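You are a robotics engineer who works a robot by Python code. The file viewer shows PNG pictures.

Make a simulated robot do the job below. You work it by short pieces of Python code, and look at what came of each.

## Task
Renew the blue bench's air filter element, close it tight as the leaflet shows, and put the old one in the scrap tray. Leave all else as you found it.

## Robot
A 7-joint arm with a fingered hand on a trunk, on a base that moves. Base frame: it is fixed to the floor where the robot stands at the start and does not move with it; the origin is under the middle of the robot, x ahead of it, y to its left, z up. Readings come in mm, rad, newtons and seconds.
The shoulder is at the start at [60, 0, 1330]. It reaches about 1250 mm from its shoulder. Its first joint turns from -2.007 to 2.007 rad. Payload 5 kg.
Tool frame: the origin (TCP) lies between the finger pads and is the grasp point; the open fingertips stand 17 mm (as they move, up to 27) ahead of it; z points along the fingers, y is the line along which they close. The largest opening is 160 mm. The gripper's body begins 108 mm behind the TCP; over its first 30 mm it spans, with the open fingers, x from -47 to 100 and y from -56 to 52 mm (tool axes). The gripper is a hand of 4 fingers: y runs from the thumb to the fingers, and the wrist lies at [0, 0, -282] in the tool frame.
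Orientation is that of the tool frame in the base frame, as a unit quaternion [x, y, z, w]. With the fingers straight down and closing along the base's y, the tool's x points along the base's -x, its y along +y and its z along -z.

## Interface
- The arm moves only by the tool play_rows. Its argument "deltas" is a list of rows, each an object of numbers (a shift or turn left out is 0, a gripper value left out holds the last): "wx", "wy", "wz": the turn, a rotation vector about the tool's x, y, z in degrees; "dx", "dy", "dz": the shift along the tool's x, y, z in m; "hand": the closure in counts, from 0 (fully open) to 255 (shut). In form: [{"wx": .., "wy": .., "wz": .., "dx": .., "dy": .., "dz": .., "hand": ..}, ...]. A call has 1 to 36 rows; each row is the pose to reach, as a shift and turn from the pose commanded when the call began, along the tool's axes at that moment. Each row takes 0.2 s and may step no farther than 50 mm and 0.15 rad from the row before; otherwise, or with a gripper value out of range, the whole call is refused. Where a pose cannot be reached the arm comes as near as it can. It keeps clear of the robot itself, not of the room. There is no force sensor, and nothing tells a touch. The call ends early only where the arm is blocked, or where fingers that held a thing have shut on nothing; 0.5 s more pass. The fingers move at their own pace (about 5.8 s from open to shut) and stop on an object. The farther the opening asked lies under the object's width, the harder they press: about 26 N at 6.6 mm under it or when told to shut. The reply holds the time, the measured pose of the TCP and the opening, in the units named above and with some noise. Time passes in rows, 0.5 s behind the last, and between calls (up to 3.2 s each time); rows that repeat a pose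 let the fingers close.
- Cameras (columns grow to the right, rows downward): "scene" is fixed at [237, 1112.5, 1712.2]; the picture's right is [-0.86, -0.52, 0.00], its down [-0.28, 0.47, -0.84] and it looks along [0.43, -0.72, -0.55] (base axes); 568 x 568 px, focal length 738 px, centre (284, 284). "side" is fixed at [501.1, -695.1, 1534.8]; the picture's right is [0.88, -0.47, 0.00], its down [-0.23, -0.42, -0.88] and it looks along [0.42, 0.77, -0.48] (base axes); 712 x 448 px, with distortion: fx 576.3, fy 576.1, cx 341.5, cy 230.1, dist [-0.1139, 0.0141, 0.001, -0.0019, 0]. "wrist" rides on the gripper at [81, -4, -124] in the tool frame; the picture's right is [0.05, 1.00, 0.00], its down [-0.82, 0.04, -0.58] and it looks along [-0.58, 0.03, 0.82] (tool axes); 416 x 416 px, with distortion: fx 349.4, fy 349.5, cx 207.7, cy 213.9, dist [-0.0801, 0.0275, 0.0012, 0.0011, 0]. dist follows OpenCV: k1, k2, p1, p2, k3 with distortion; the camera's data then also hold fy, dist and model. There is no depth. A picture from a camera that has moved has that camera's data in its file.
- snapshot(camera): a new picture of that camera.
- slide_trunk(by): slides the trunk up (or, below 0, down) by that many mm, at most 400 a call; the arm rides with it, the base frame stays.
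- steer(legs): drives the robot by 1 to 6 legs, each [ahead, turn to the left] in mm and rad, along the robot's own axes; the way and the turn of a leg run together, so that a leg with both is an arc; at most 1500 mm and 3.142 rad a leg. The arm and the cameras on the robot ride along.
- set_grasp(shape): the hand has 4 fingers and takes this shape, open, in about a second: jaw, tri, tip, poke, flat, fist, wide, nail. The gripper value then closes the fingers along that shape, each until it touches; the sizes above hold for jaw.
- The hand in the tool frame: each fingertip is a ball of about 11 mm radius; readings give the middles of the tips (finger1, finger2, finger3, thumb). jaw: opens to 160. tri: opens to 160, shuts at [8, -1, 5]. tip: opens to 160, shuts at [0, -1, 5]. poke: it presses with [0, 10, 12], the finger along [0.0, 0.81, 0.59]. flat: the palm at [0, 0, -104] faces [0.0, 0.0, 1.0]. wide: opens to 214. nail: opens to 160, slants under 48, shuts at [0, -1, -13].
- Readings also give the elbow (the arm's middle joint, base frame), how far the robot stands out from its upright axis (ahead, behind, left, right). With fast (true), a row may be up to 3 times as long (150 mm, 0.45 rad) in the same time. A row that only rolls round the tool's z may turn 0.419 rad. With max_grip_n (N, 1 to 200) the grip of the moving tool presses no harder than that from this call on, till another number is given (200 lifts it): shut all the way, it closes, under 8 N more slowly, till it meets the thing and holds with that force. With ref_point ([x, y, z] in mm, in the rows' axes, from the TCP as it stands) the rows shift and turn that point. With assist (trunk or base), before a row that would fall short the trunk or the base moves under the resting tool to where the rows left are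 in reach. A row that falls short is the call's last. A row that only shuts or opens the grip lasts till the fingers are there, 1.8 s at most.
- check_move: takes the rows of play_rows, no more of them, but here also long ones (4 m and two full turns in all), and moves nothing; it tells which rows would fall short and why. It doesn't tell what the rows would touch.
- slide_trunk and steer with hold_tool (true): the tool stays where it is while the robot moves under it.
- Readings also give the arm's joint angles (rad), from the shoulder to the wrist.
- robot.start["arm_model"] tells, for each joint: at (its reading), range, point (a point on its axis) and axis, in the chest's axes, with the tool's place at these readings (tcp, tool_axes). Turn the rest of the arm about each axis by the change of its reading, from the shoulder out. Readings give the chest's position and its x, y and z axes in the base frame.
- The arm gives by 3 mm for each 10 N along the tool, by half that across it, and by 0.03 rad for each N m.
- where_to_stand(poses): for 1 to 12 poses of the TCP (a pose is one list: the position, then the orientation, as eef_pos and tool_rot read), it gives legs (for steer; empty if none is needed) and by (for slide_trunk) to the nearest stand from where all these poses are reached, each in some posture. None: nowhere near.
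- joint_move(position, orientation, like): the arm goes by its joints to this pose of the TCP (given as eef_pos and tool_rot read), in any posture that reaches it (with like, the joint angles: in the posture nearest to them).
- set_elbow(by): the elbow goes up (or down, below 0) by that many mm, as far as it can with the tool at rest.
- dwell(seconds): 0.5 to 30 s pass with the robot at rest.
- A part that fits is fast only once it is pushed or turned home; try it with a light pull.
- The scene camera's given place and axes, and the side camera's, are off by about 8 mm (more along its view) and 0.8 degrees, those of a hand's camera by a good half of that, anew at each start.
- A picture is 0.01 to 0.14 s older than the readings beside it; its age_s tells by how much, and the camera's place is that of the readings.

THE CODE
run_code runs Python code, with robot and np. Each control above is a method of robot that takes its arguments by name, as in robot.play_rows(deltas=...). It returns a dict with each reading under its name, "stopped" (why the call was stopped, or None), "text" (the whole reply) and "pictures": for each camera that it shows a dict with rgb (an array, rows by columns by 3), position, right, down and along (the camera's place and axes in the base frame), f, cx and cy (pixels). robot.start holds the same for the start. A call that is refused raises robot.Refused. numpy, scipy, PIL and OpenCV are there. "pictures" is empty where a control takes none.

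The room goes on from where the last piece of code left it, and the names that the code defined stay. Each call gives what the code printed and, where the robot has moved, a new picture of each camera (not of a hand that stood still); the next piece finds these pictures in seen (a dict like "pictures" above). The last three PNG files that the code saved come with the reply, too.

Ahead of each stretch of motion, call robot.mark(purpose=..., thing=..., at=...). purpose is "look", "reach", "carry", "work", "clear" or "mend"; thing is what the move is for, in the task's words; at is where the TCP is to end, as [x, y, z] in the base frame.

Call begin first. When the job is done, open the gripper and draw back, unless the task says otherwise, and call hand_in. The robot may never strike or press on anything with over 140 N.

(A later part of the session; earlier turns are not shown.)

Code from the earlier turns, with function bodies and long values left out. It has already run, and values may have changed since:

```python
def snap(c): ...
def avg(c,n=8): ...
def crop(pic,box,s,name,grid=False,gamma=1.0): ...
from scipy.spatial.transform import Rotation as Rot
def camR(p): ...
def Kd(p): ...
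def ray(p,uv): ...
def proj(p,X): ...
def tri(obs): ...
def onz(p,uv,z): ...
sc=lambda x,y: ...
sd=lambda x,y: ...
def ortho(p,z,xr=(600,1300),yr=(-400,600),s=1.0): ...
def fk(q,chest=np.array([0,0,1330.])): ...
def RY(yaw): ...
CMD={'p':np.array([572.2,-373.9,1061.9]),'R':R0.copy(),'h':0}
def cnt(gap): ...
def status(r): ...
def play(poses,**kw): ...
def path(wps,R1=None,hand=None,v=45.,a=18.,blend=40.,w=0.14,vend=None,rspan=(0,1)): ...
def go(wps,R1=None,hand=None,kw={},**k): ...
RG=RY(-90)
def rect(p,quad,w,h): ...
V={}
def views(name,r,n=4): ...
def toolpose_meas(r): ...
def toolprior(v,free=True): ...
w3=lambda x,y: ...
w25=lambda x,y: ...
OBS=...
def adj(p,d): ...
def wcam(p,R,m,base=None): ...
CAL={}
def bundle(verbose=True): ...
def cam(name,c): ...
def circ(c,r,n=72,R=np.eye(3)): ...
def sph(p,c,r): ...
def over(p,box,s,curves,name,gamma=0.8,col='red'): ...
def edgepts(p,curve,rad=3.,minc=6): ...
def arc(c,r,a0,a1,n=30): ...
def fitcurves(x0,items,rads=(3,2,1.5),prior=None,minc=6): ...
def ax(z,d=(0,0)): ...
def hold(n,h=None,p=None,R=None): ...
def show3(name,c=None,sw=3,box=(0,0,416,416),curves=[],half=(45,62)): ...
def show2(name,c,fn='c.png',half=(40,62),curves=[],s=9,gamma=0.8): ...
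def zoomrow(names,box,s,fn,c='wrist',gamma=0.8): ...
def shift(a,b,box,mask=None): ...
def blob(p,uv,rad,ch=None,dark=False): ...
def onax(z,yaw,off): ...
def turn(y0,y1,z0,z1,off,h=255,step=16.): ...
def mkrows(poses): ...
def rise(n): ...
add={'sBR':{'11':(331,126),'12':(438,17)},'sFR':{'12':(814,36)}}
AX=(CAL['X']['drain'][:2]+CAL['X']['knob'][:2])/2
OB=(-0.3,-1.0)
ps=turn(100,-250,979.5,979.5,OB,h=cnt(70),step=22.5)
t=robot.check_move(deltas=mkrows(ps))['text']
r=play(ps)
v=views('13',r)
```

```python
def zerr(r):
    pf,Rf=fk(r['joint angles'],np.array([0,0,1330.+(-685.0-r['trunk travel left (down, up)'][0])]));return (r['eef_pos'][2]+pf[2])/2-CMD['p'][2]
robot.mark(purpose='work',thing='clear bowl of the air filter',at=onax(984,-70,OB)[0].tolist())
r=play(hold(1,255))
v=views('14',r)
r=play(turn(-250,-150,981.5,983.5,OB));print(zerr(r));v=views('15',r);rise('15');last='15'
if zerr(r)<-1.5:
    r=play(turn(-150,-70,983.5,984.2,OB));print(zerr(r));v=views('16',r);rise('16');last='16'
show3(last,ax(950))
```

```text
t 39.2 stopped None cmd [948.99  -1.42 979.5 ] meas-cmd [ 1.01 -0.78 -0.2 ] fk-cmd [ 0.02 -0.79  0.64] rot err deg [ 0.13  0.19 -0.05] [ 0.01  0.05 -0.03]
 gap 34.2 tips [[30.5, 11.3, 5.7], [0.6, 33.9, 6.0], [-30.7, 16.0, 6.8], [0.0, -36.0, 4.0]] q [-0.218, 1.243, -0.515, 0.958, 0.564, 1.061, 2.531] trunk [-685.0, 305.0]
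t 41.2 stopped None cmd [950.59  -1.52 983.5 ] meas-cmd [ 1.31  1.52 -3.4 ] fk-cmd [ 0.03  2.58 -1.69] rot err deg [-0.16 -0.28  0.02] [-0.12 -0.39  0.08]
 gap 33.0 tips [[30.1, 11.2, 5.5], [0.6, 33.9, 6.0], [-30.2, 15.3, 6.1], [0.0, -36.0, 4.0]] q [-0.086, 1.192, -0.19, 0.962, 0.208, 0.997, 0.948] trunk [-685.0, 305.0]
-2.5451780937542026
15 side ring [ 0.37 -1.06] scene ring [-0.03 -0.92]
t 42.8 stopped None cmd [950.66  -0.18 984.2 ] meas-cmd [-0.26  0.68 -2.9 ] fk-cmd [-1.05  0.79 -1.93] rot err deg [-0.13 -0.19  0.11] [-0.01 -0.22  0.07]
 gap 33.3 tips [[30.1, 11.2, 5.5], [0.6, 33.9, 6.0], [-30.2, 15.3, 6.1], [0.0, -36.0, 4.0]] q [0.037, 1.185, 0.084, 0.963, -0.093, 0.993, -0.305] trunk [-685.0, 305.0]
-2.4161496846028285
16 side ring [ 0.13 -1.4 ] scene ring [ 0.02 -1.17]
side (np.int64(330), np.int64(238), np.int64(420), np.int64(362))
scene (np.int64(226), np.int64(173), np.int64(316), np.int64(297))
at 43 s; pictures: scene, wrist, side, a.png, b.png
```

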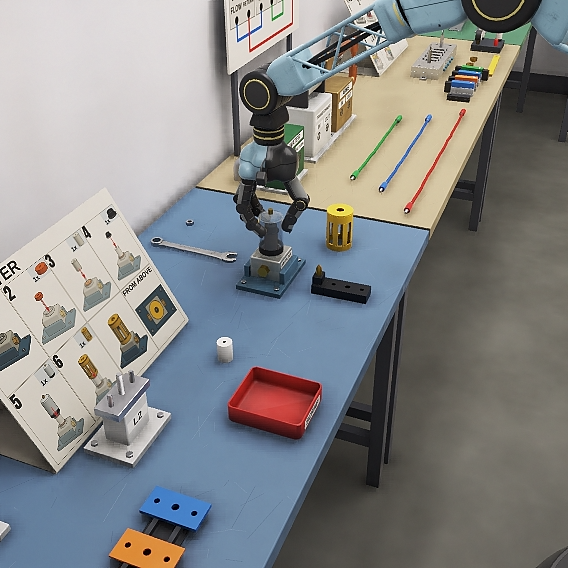

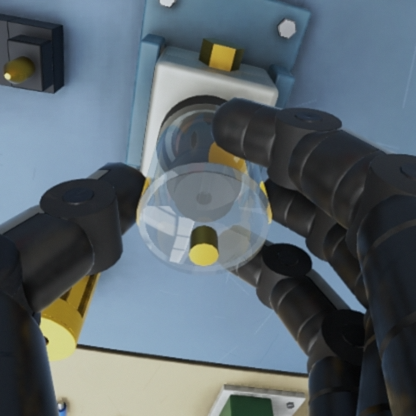

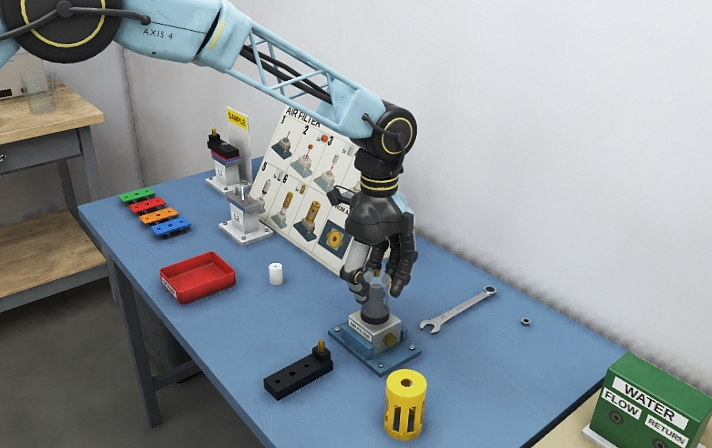

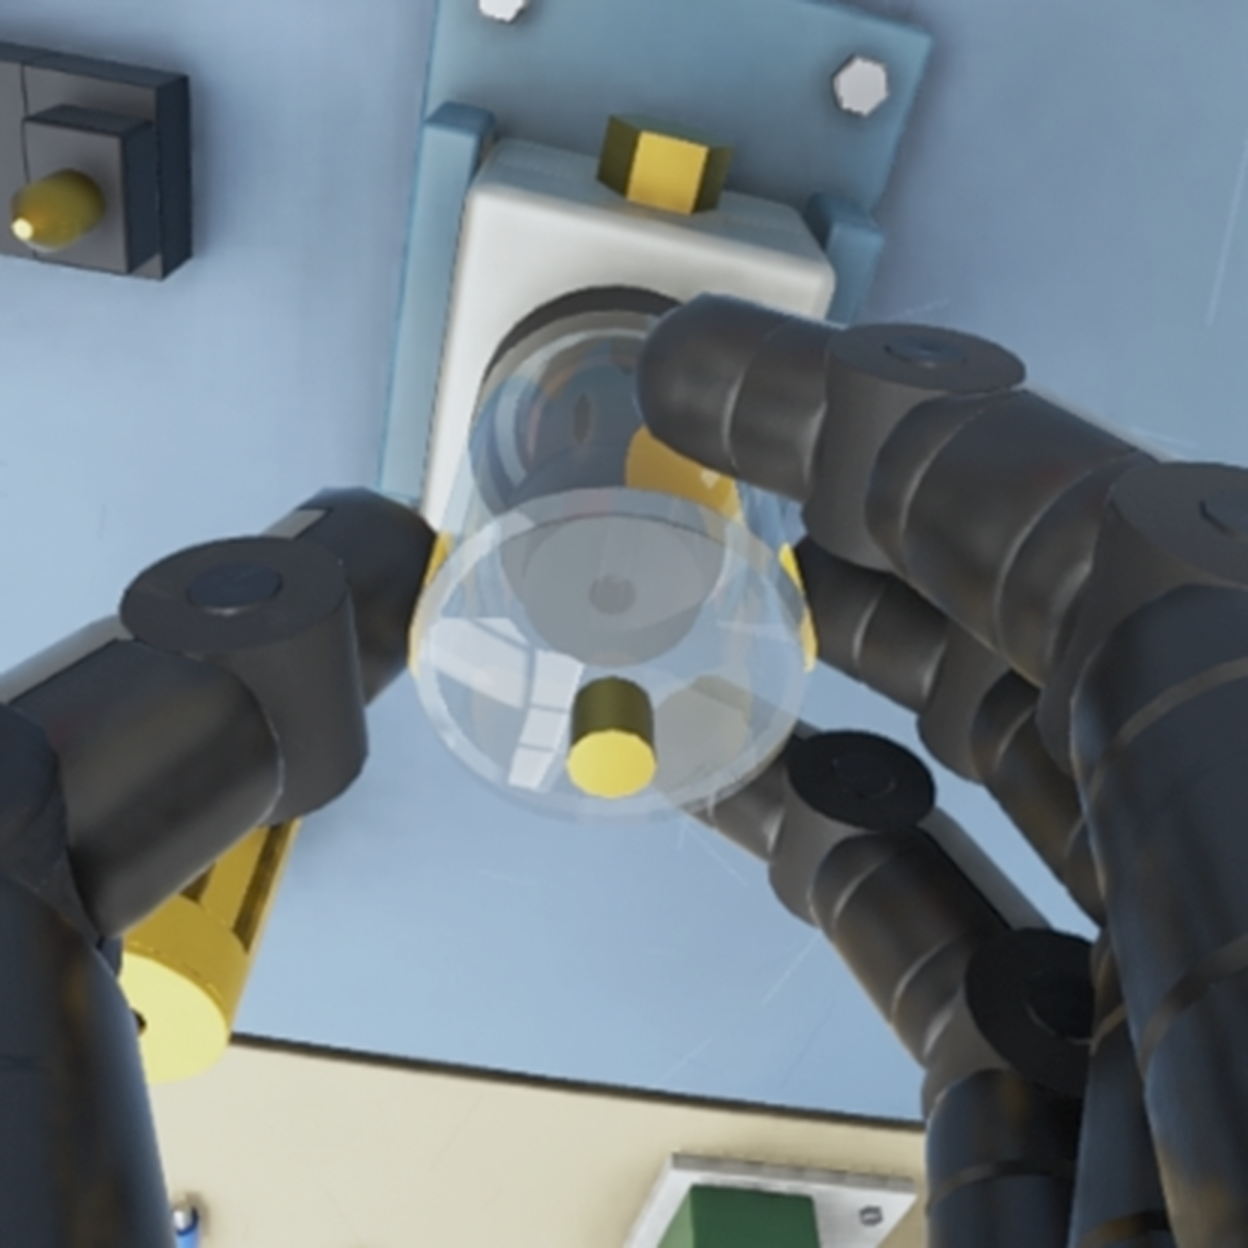

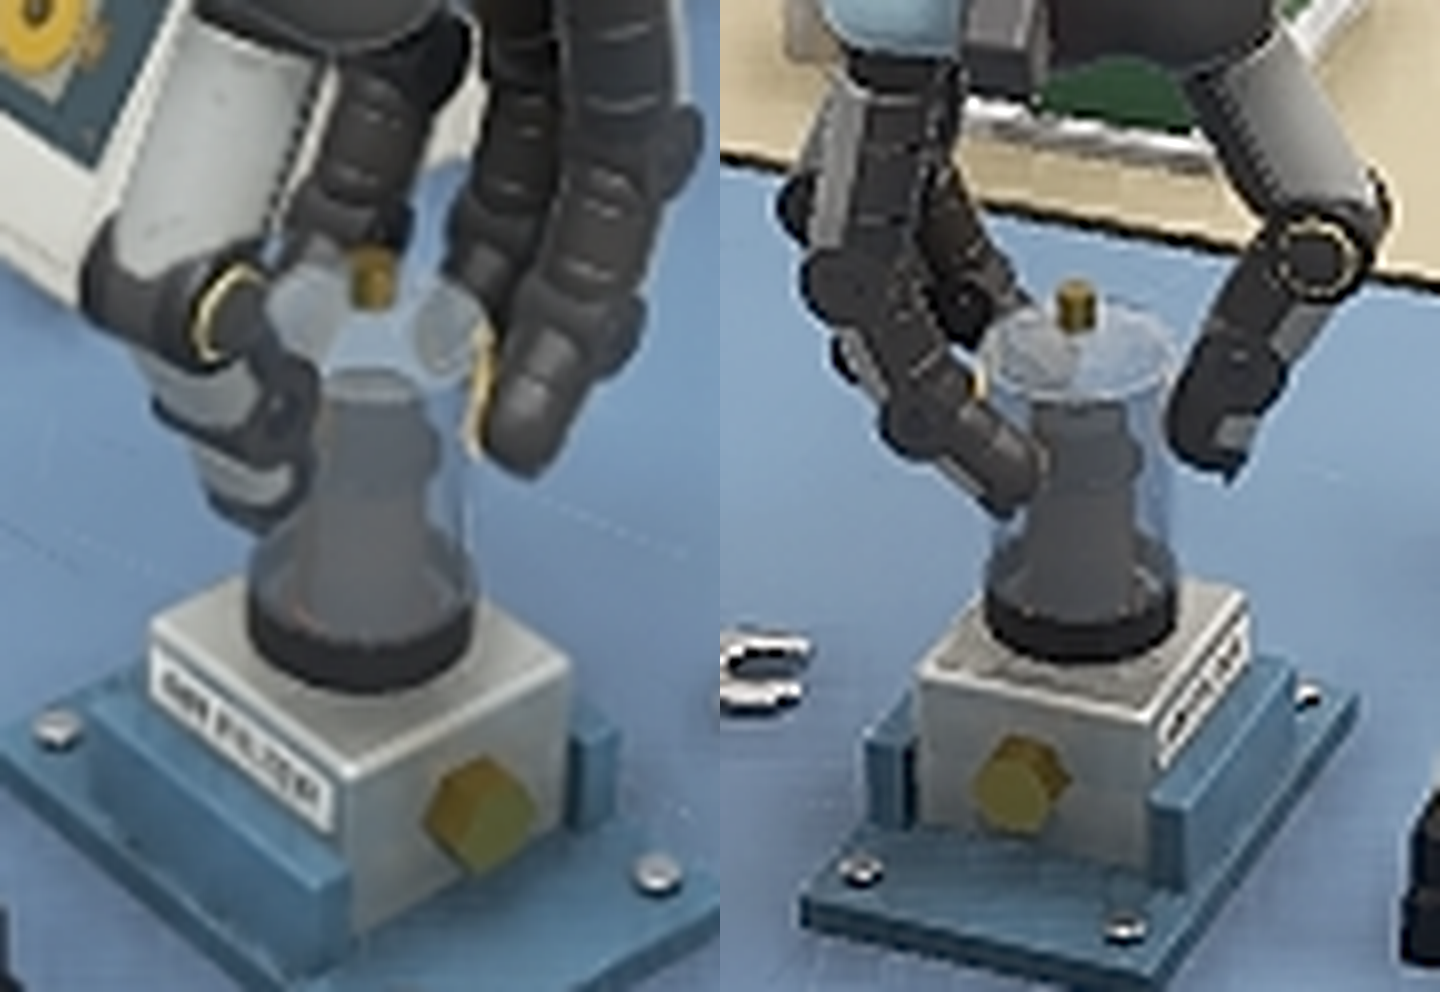

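```python
AX=np.array([949.8,-0.3])
robot.mark(purpose='work',thing='clear bowl of the air filter',at=onax(985.6,100,OB)[0].tolist())
r=play(turn(-70,25,984.2,985,OB));print(zerr(r));v=views('17',r);rise('17');last='17';YAW=25
if zerr(r)<-1.5:
    r=play(turn(25,100,985,985.7,OB));print(zerr(r));v=views('18',r);rise('18');last='18';YAW=100
show3(last,ax(950))
```

```text
t 44.7 stopped None cmd [949.11   0.48 985.  ] meas-cmd [-1.81  0.42 -3.7 ] fk-cmd [-1.44 -0.48 -2.59] rot err deg [ 0.04  0.36 -0.04] [ 0.09  0.35 -0.01]
 gap 33.3 tips [[30.1, 11.2, 5.5], [0.6, 33.9, 6.0], [-30.4, 16.4, 6.2], [-0.7, -35.4, 4.4]] q [0.173, 1.218, 0.396, 0.958, -0.431, 1.042, -1.806] trunk [-685.0, 305.0]
-3.1434602395356706
17 side ring [ 0.03 -1.73] scene ring [-0.21 -1.36]
t 46.3 stopped None cmd [948.87  -0.77 985.7 ] meas-cmd [ 1.13  0.37 -2.3 ] fk-cmd [ 0.11 -1.59 -2.14] rot err deg [0.06 0.25 0.14] [-0.09  0.29  0.02]
 gap 33.2 tips [[30.3, 10.8, 5.7], [0.6, 33.9, 6.0], [-30.4, 16.4, 6.2], [-0.7, -35.4, 4.4]] q [0.26, 1.264, 0.614, 0.953, -0.667, 1.098, -3.019] trunk [-685.0, 305.0]
-2.2221336224681636
18 side ring [-0.23 -1.89] scene ring [ 0.29 -1.68]
side (np.int64(330), np.int64(238), np.int64(420), np.int64(362))
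scene (np.int64(226), np.int64(173), np.int64(316), np.int64(297))
at 46 s; pictures: scene, wrist, side, a.png, b.png
```

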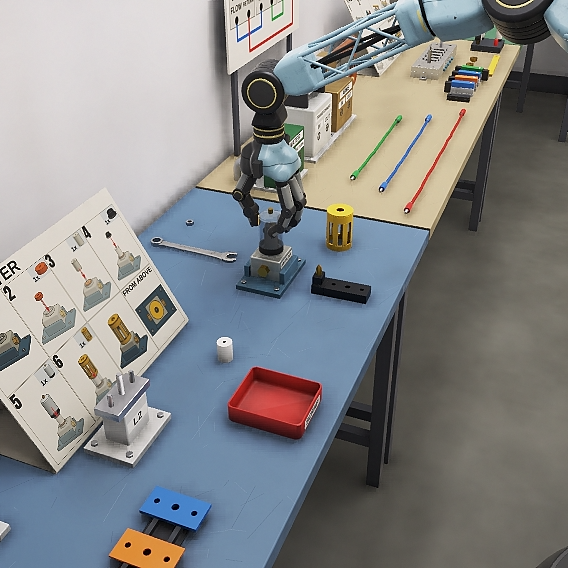

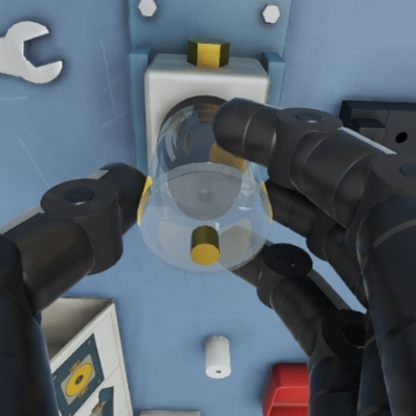

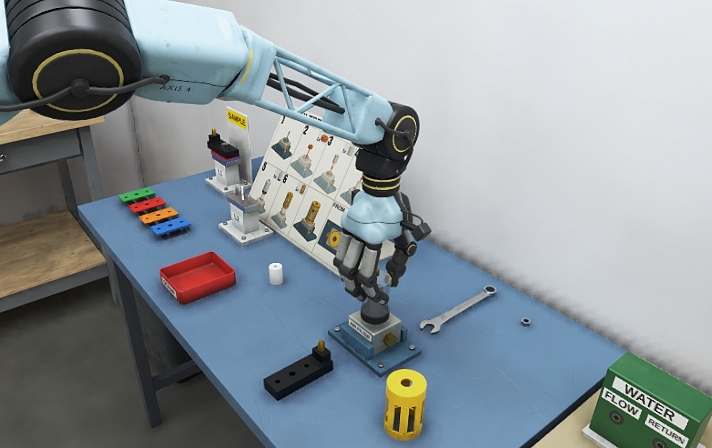

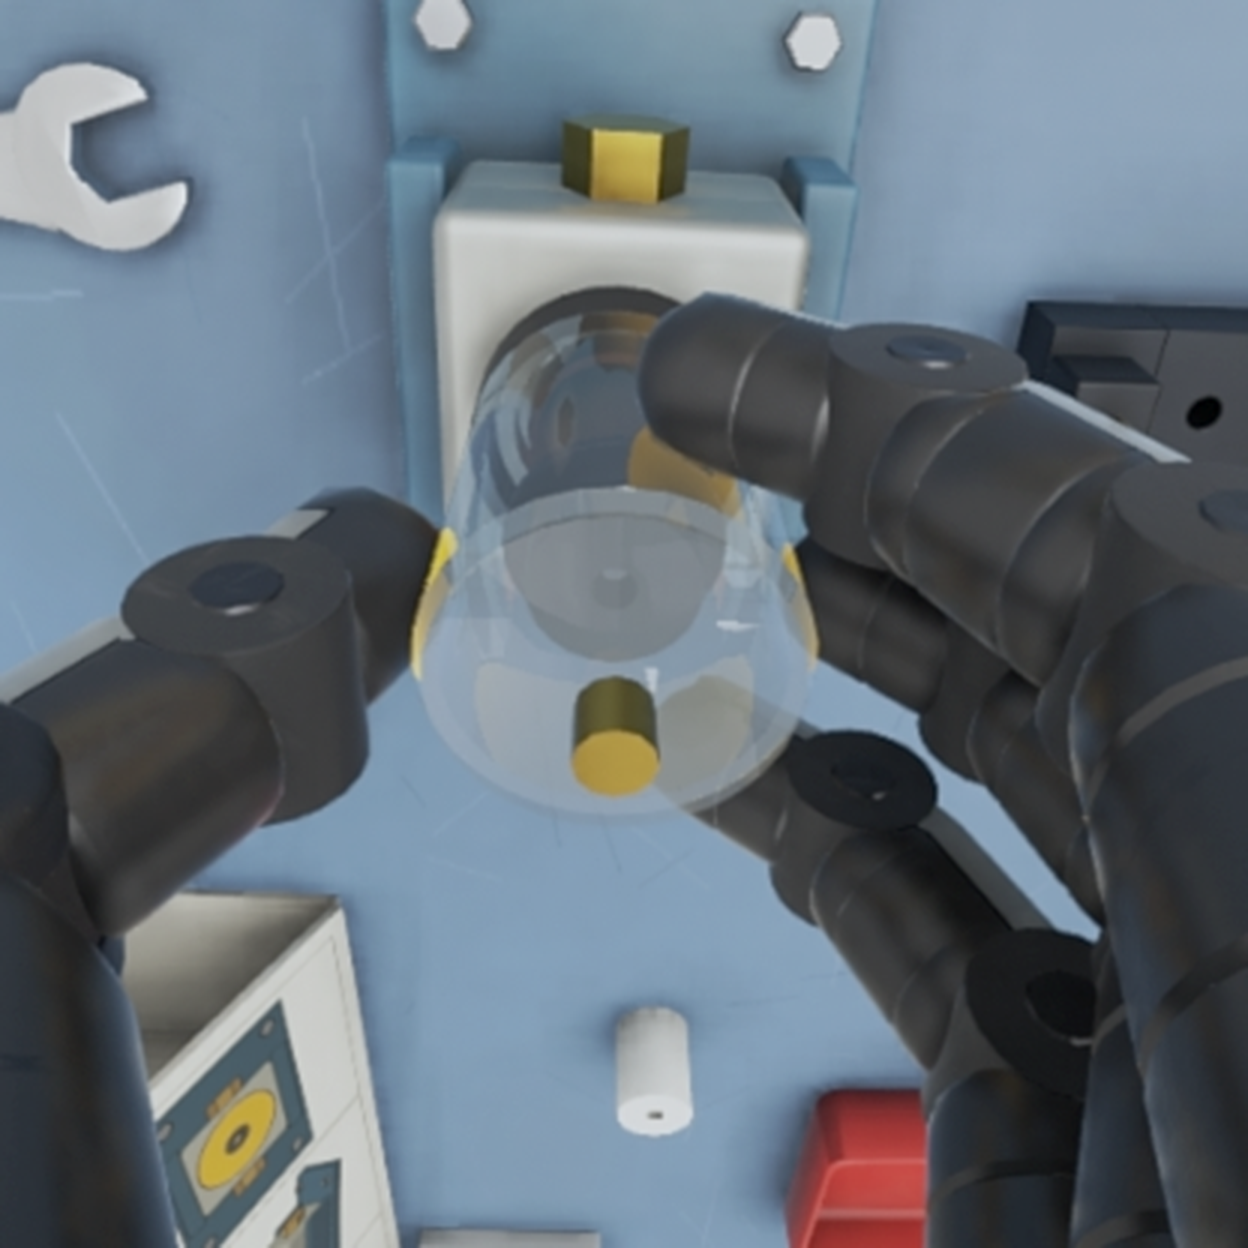

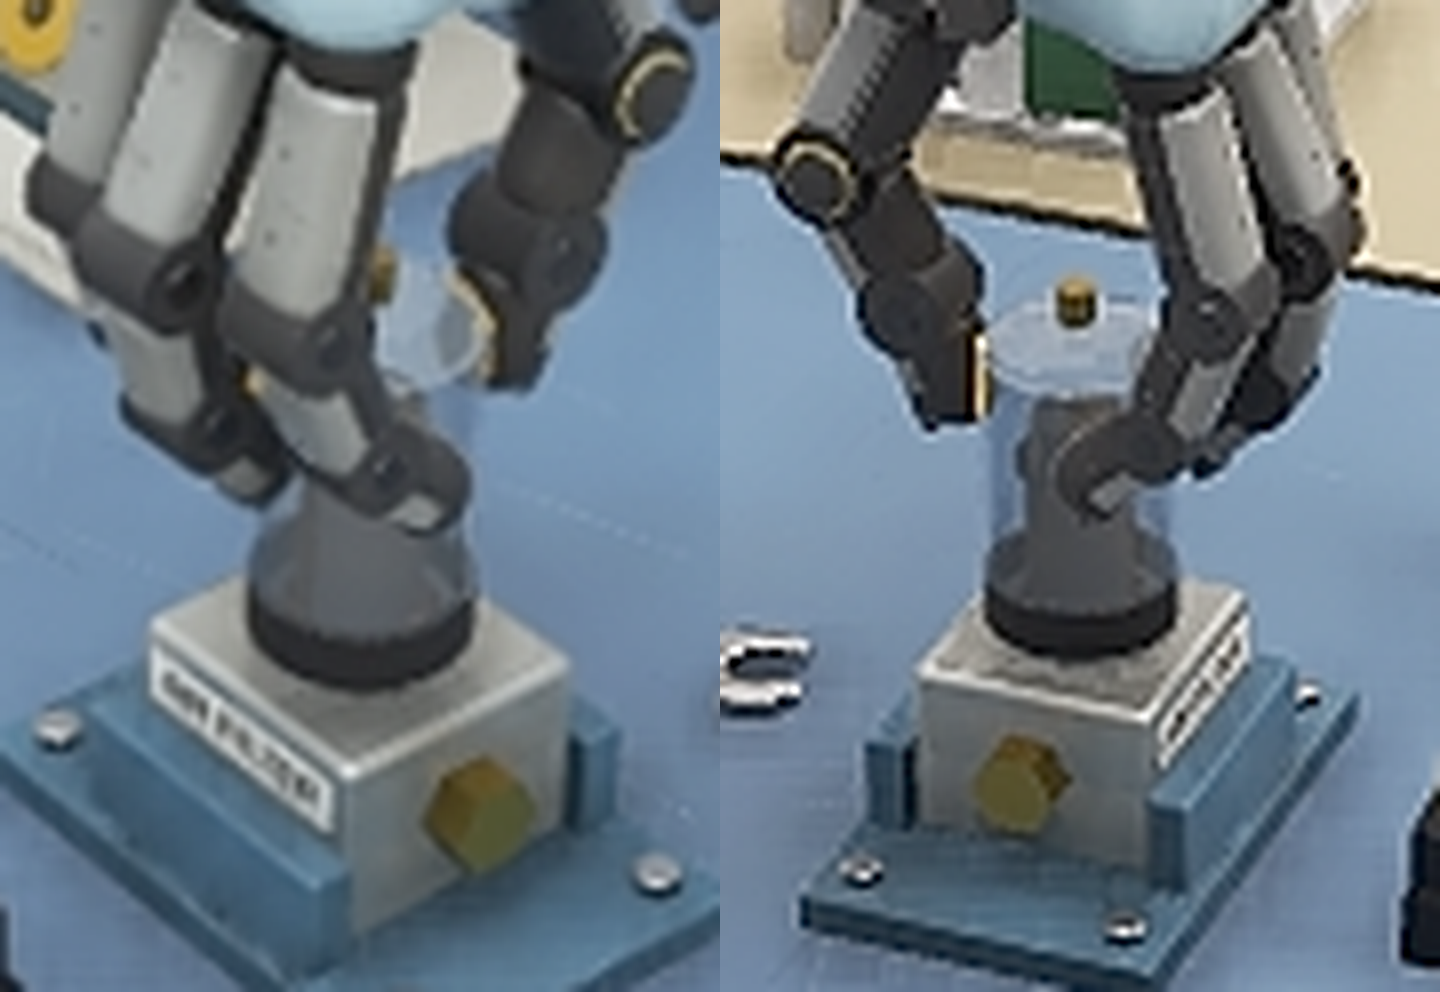

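```python
OB=(-0.1,-0.8)
robot.mark(purpose='reach',thing='clear bowl of the air filter',at=onax(982.7,-250,OB)[0].tolist())
r=play([(*onax(982.7,100,OB),255),(*onax(982.7,100,OB),cnt(68))])
assert r['finger_gap']>63
ps=turn(100,-250,982.7,982.7,OB,h=cnt(68),step=22.5)
r=play(ps+[(ps[-1][0],ps[-1][1],255)]);v=views('19',r);rise('19')
robot.mark(purpose='work',thing='clear bowl of the air filter',at=onax(987.4,-60,OB)[0].tolist())
YAW=-250;z=985.
for k,(y1,z1) in zip(['20','21'],[(-170,986.6),(-60,987.6)]):
    r=play(turn(YAW,y1,z,z1,OB));YAW,z=y1,z1;print(zerr(r));v=views(k,r);rise(k);last=k
    if zerr(r)>-1.5: break
show3(last,ax(950))
```

```text
t 48.1 stopped None cmd [949.03  -0.54 982.7 ] meas-cmd [-0.53 -1.26  1.5 ] fk-cmd [-0.4   0.12  0.87] rot err deg [ 0.07  0.09 -0.02] [ 0.07  0.18 -0.16]
 gap 72.6 tips [[30.2, 44.5, 6.3], [0.6, 47.6, 6.1], [-30.5, 45.0, 6.1], [-0.8, -50.3, 4.3]] q [0.26, 1.262, 0.614, 0.958, -0.665, 1.093, -3.014] trunk [-685.0, 305.0]
t 55.5 stopped None cmd [949.08  -0.67 982.7 ] meas-cmd [-0.28 -0.43 -0.3 ] fk-cmd [-0.72  0.5   0.97] rot err deg [-0.03  0.16  0.11] [-0.04  0.05  0.22]
 gap 31.3 tips [[30.4, 10.5, 6.8], [0.1, 32.4, 5.3], [-30.0, 13.4, 6.8], [-0.3, -36.6, 3.6]] q [-0.22, 1.236, -0.511, 0.963, 0.557, 1.061, 2.531] trunk [-685.0, 305.0]
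19 side ring [-0.28 -1.9 ] scene ring [ 0.33 -1.7 ]
t 57.1 stopped None cmd [950.04  -1.07 986.6 ] meas-cmd [ 1.06 -0.53 -3.1 ] fk-cmd [-0.37 -0.91 -1.44] rot err deg [-0.34 -0.03  0.1 ] [-0.38 -0.    0.19]
 gap 30.9 tips [[30.4, 10.5, 6.8], [0.1, 32.4, 5.3], [-30.0, 13.4, 6.8], [-0.3, -36.6, 3.6]] q [-0.112, 1.196, -0.255, 0.958, 0.272, 1.016, 1.264] trunk [-685.0, 305.0]
-2.2708176785797605
20 side ring [ 0.09 -2.17] scene ring [-0.3  -1.85]
t 59.9 stopped None cmd [950.44   0.19 987.6 ] meas-cmd [ 0.36 -0.79 -1.1 ] fk-cmd [-0.22  0.29  1.06] rot err deg [-0.16 -0.04  0.16] [-0.14  0.04  0.26]
 gap 30.5 tips [[30.4, 10.5, 6.8], [-0.4, 31.2, 5.4], [-30.5, 11.8, 6.9], [-0.3, -36.6, 3.6]] q [0.052, 1.183, 0.12, 0.955, -0.134, 1.011, -0.463] trunk [-685.0, 305.0]
-0.019924898113799827
21 side ring [-0.46 -2.3 ] scene ring [ 0.41 -3.85]
side (np.int64(330), np.int64(238), np.int64(420), np.int64(362))
scene (np.int64(226), np.int64(173), np.int64(316), np.int64(297))
at 60 s; pictures: scene, wrist, side, a.png, b.png
```

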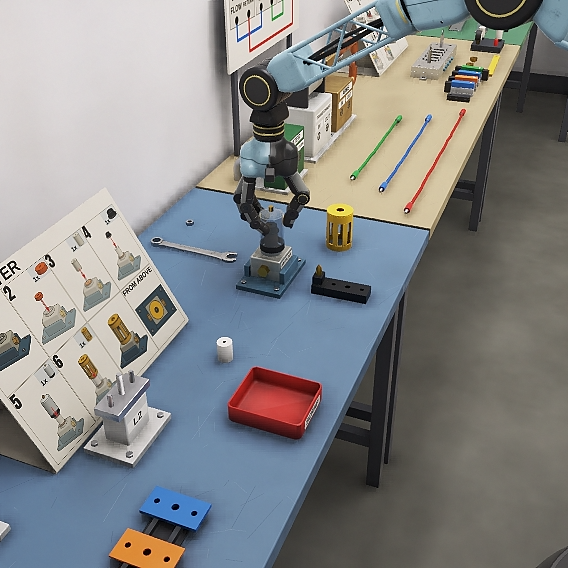

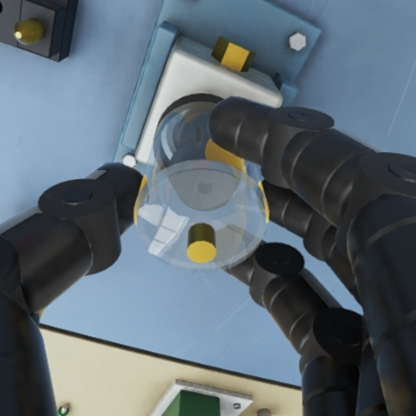

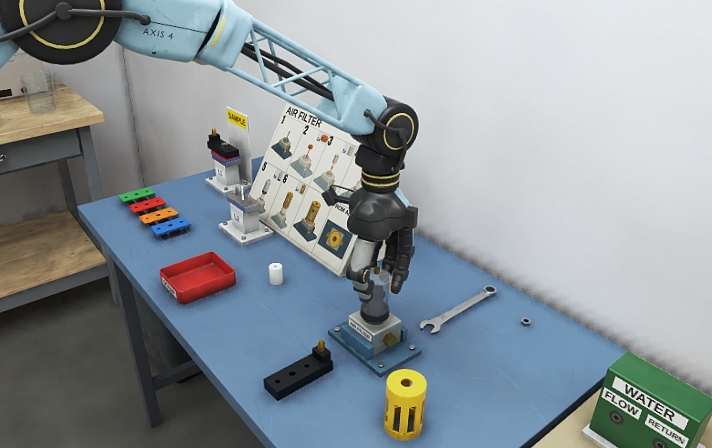

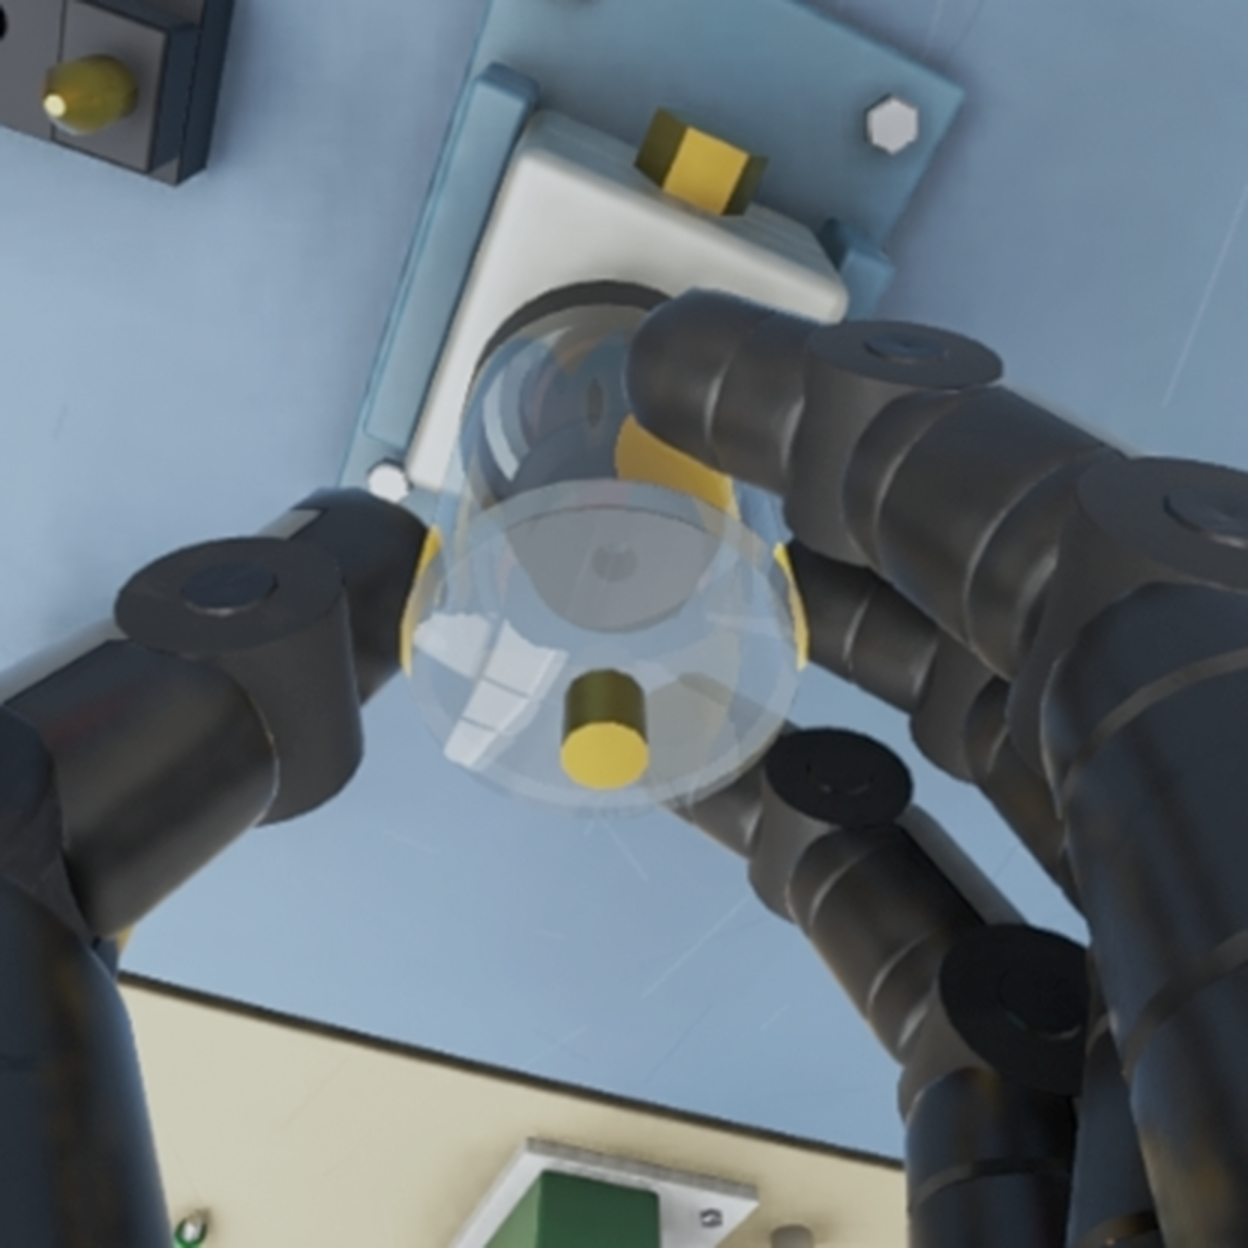

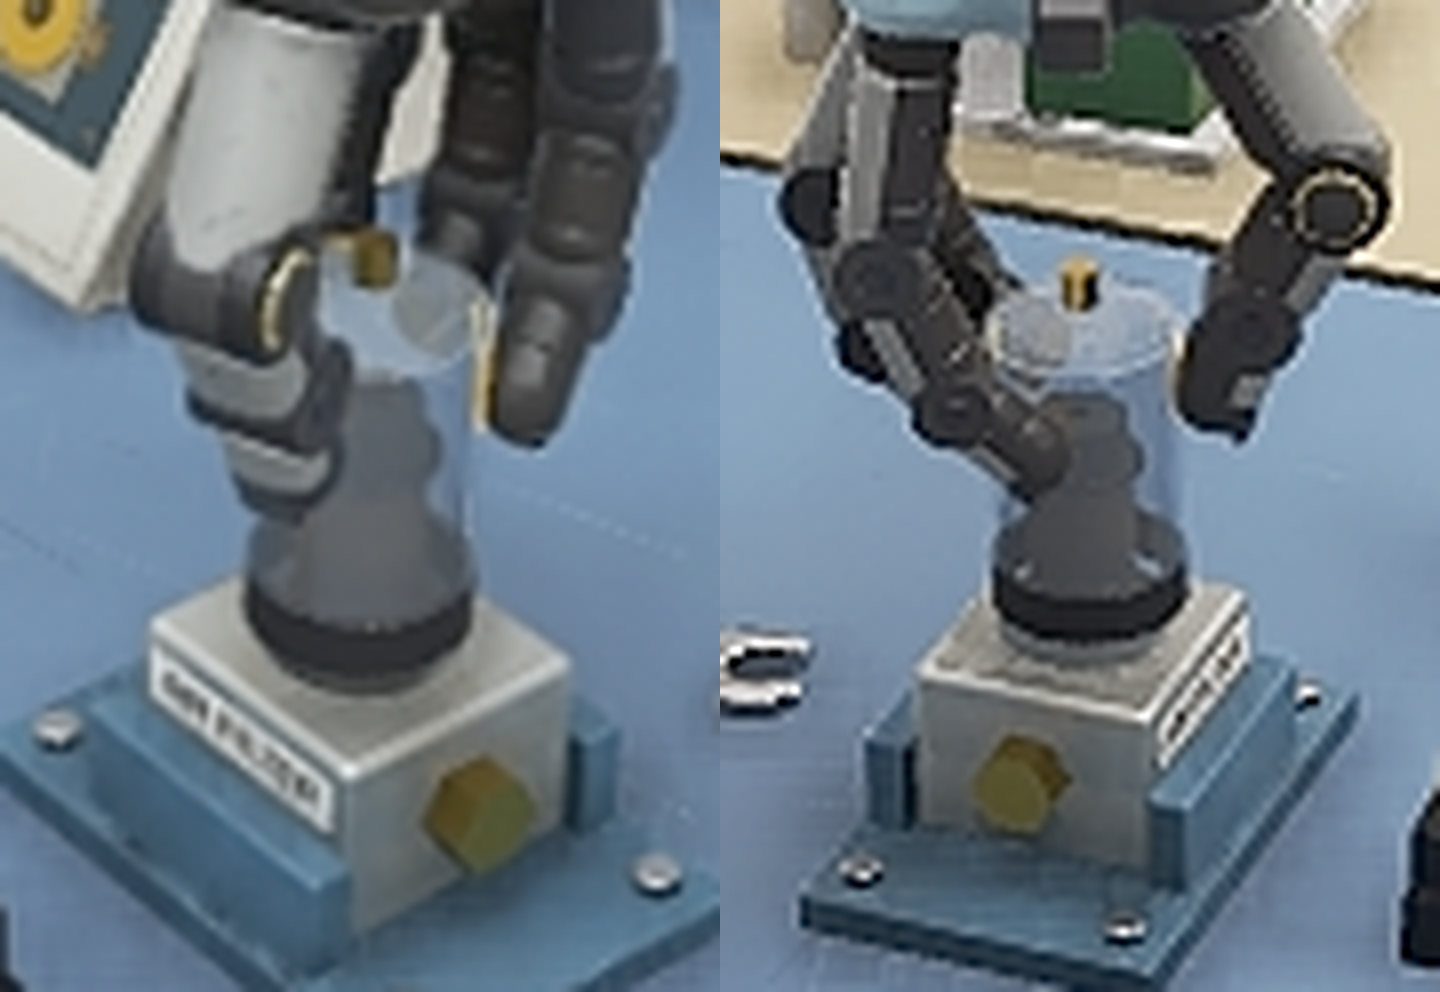

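```python
for k in ['3','5','6']:
    q=wcam(np.zeros(3),RG,CAL['m'],V[k]['wrist'])
    fitcurves([-1.3,-1,12.5],[(q,lambda x:arc(x,29.75,200,300)),(q,lambda x:arc(x,29.75,30,150))])
PB=np.array([805.,120.])
zb=987.6-9.2-61.5
robot.mark(purpose='carry',thing='clear bowl of the air filter',at=[*PB,zb])
ps=path([[*(CMD['p'][:2]+[0.5,0.3]),1090],[*PB,1060],[*PB,zb]],RY(-110),hand=255,v=40,a=9,vend=5,blend=[28,70],rspan=(0.2,0.9),w=0.145)
print(len(ps),robot.check_move(deltas=mkrows(ps))['text'])
r=play(ps)
v=views('22',r);show3('22');show2('22',ax(945),half=(32,45),s=12,gamma=0.6)
```

```text
fit [-1.72 -1.16 11.72] rms 0.24 n [30, 29]
fit [-1.75 -1.3  11.55] rms 0.33 n [30, 29]
fit [-2.55 -1.23 10.37] rms 0.31 n [30, 30]
17 every row is in reach
fingertips at the last pose, as now bent (base frame): [[825.0, 145.0, 910.0], [834.0, 109.0, 911.0], [806.0, 88.0, 910.0], [771.0, 132.0, 913.0]]
t 63.7 stopped None cmd [805.  120.  916.9] meas-cmd [-0.8  0.3 -0.1] fk-cmd [ 0.36 -1.3   0.57] rot err deg [0.03 0.16 0.3 ] [0.04 0.03 0.21]
 gap 30.5 tips [[30.4, 10.5, 6.8], [-0.4, 31.2, 5.4], [-30.5, 11.8, 6.9], [-0.3, -36.6, 3.6]] q [-0.199, 1.035, -0.063, 1.485, 0.094, 0.625, 0.436] trunk [-685.0, 305.0]
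side (np.int64(228), np.int64(254), np.int64(318), np.int64(378))
scene (np.int64(257), np.int64(249), np.int64(347), np.int64(373))
side (343, 257, 407, 347)
scene (239, 192, 303, 282)
at 64 s; pictures: scene, wrist, side, a.png, b.png, c.png
```

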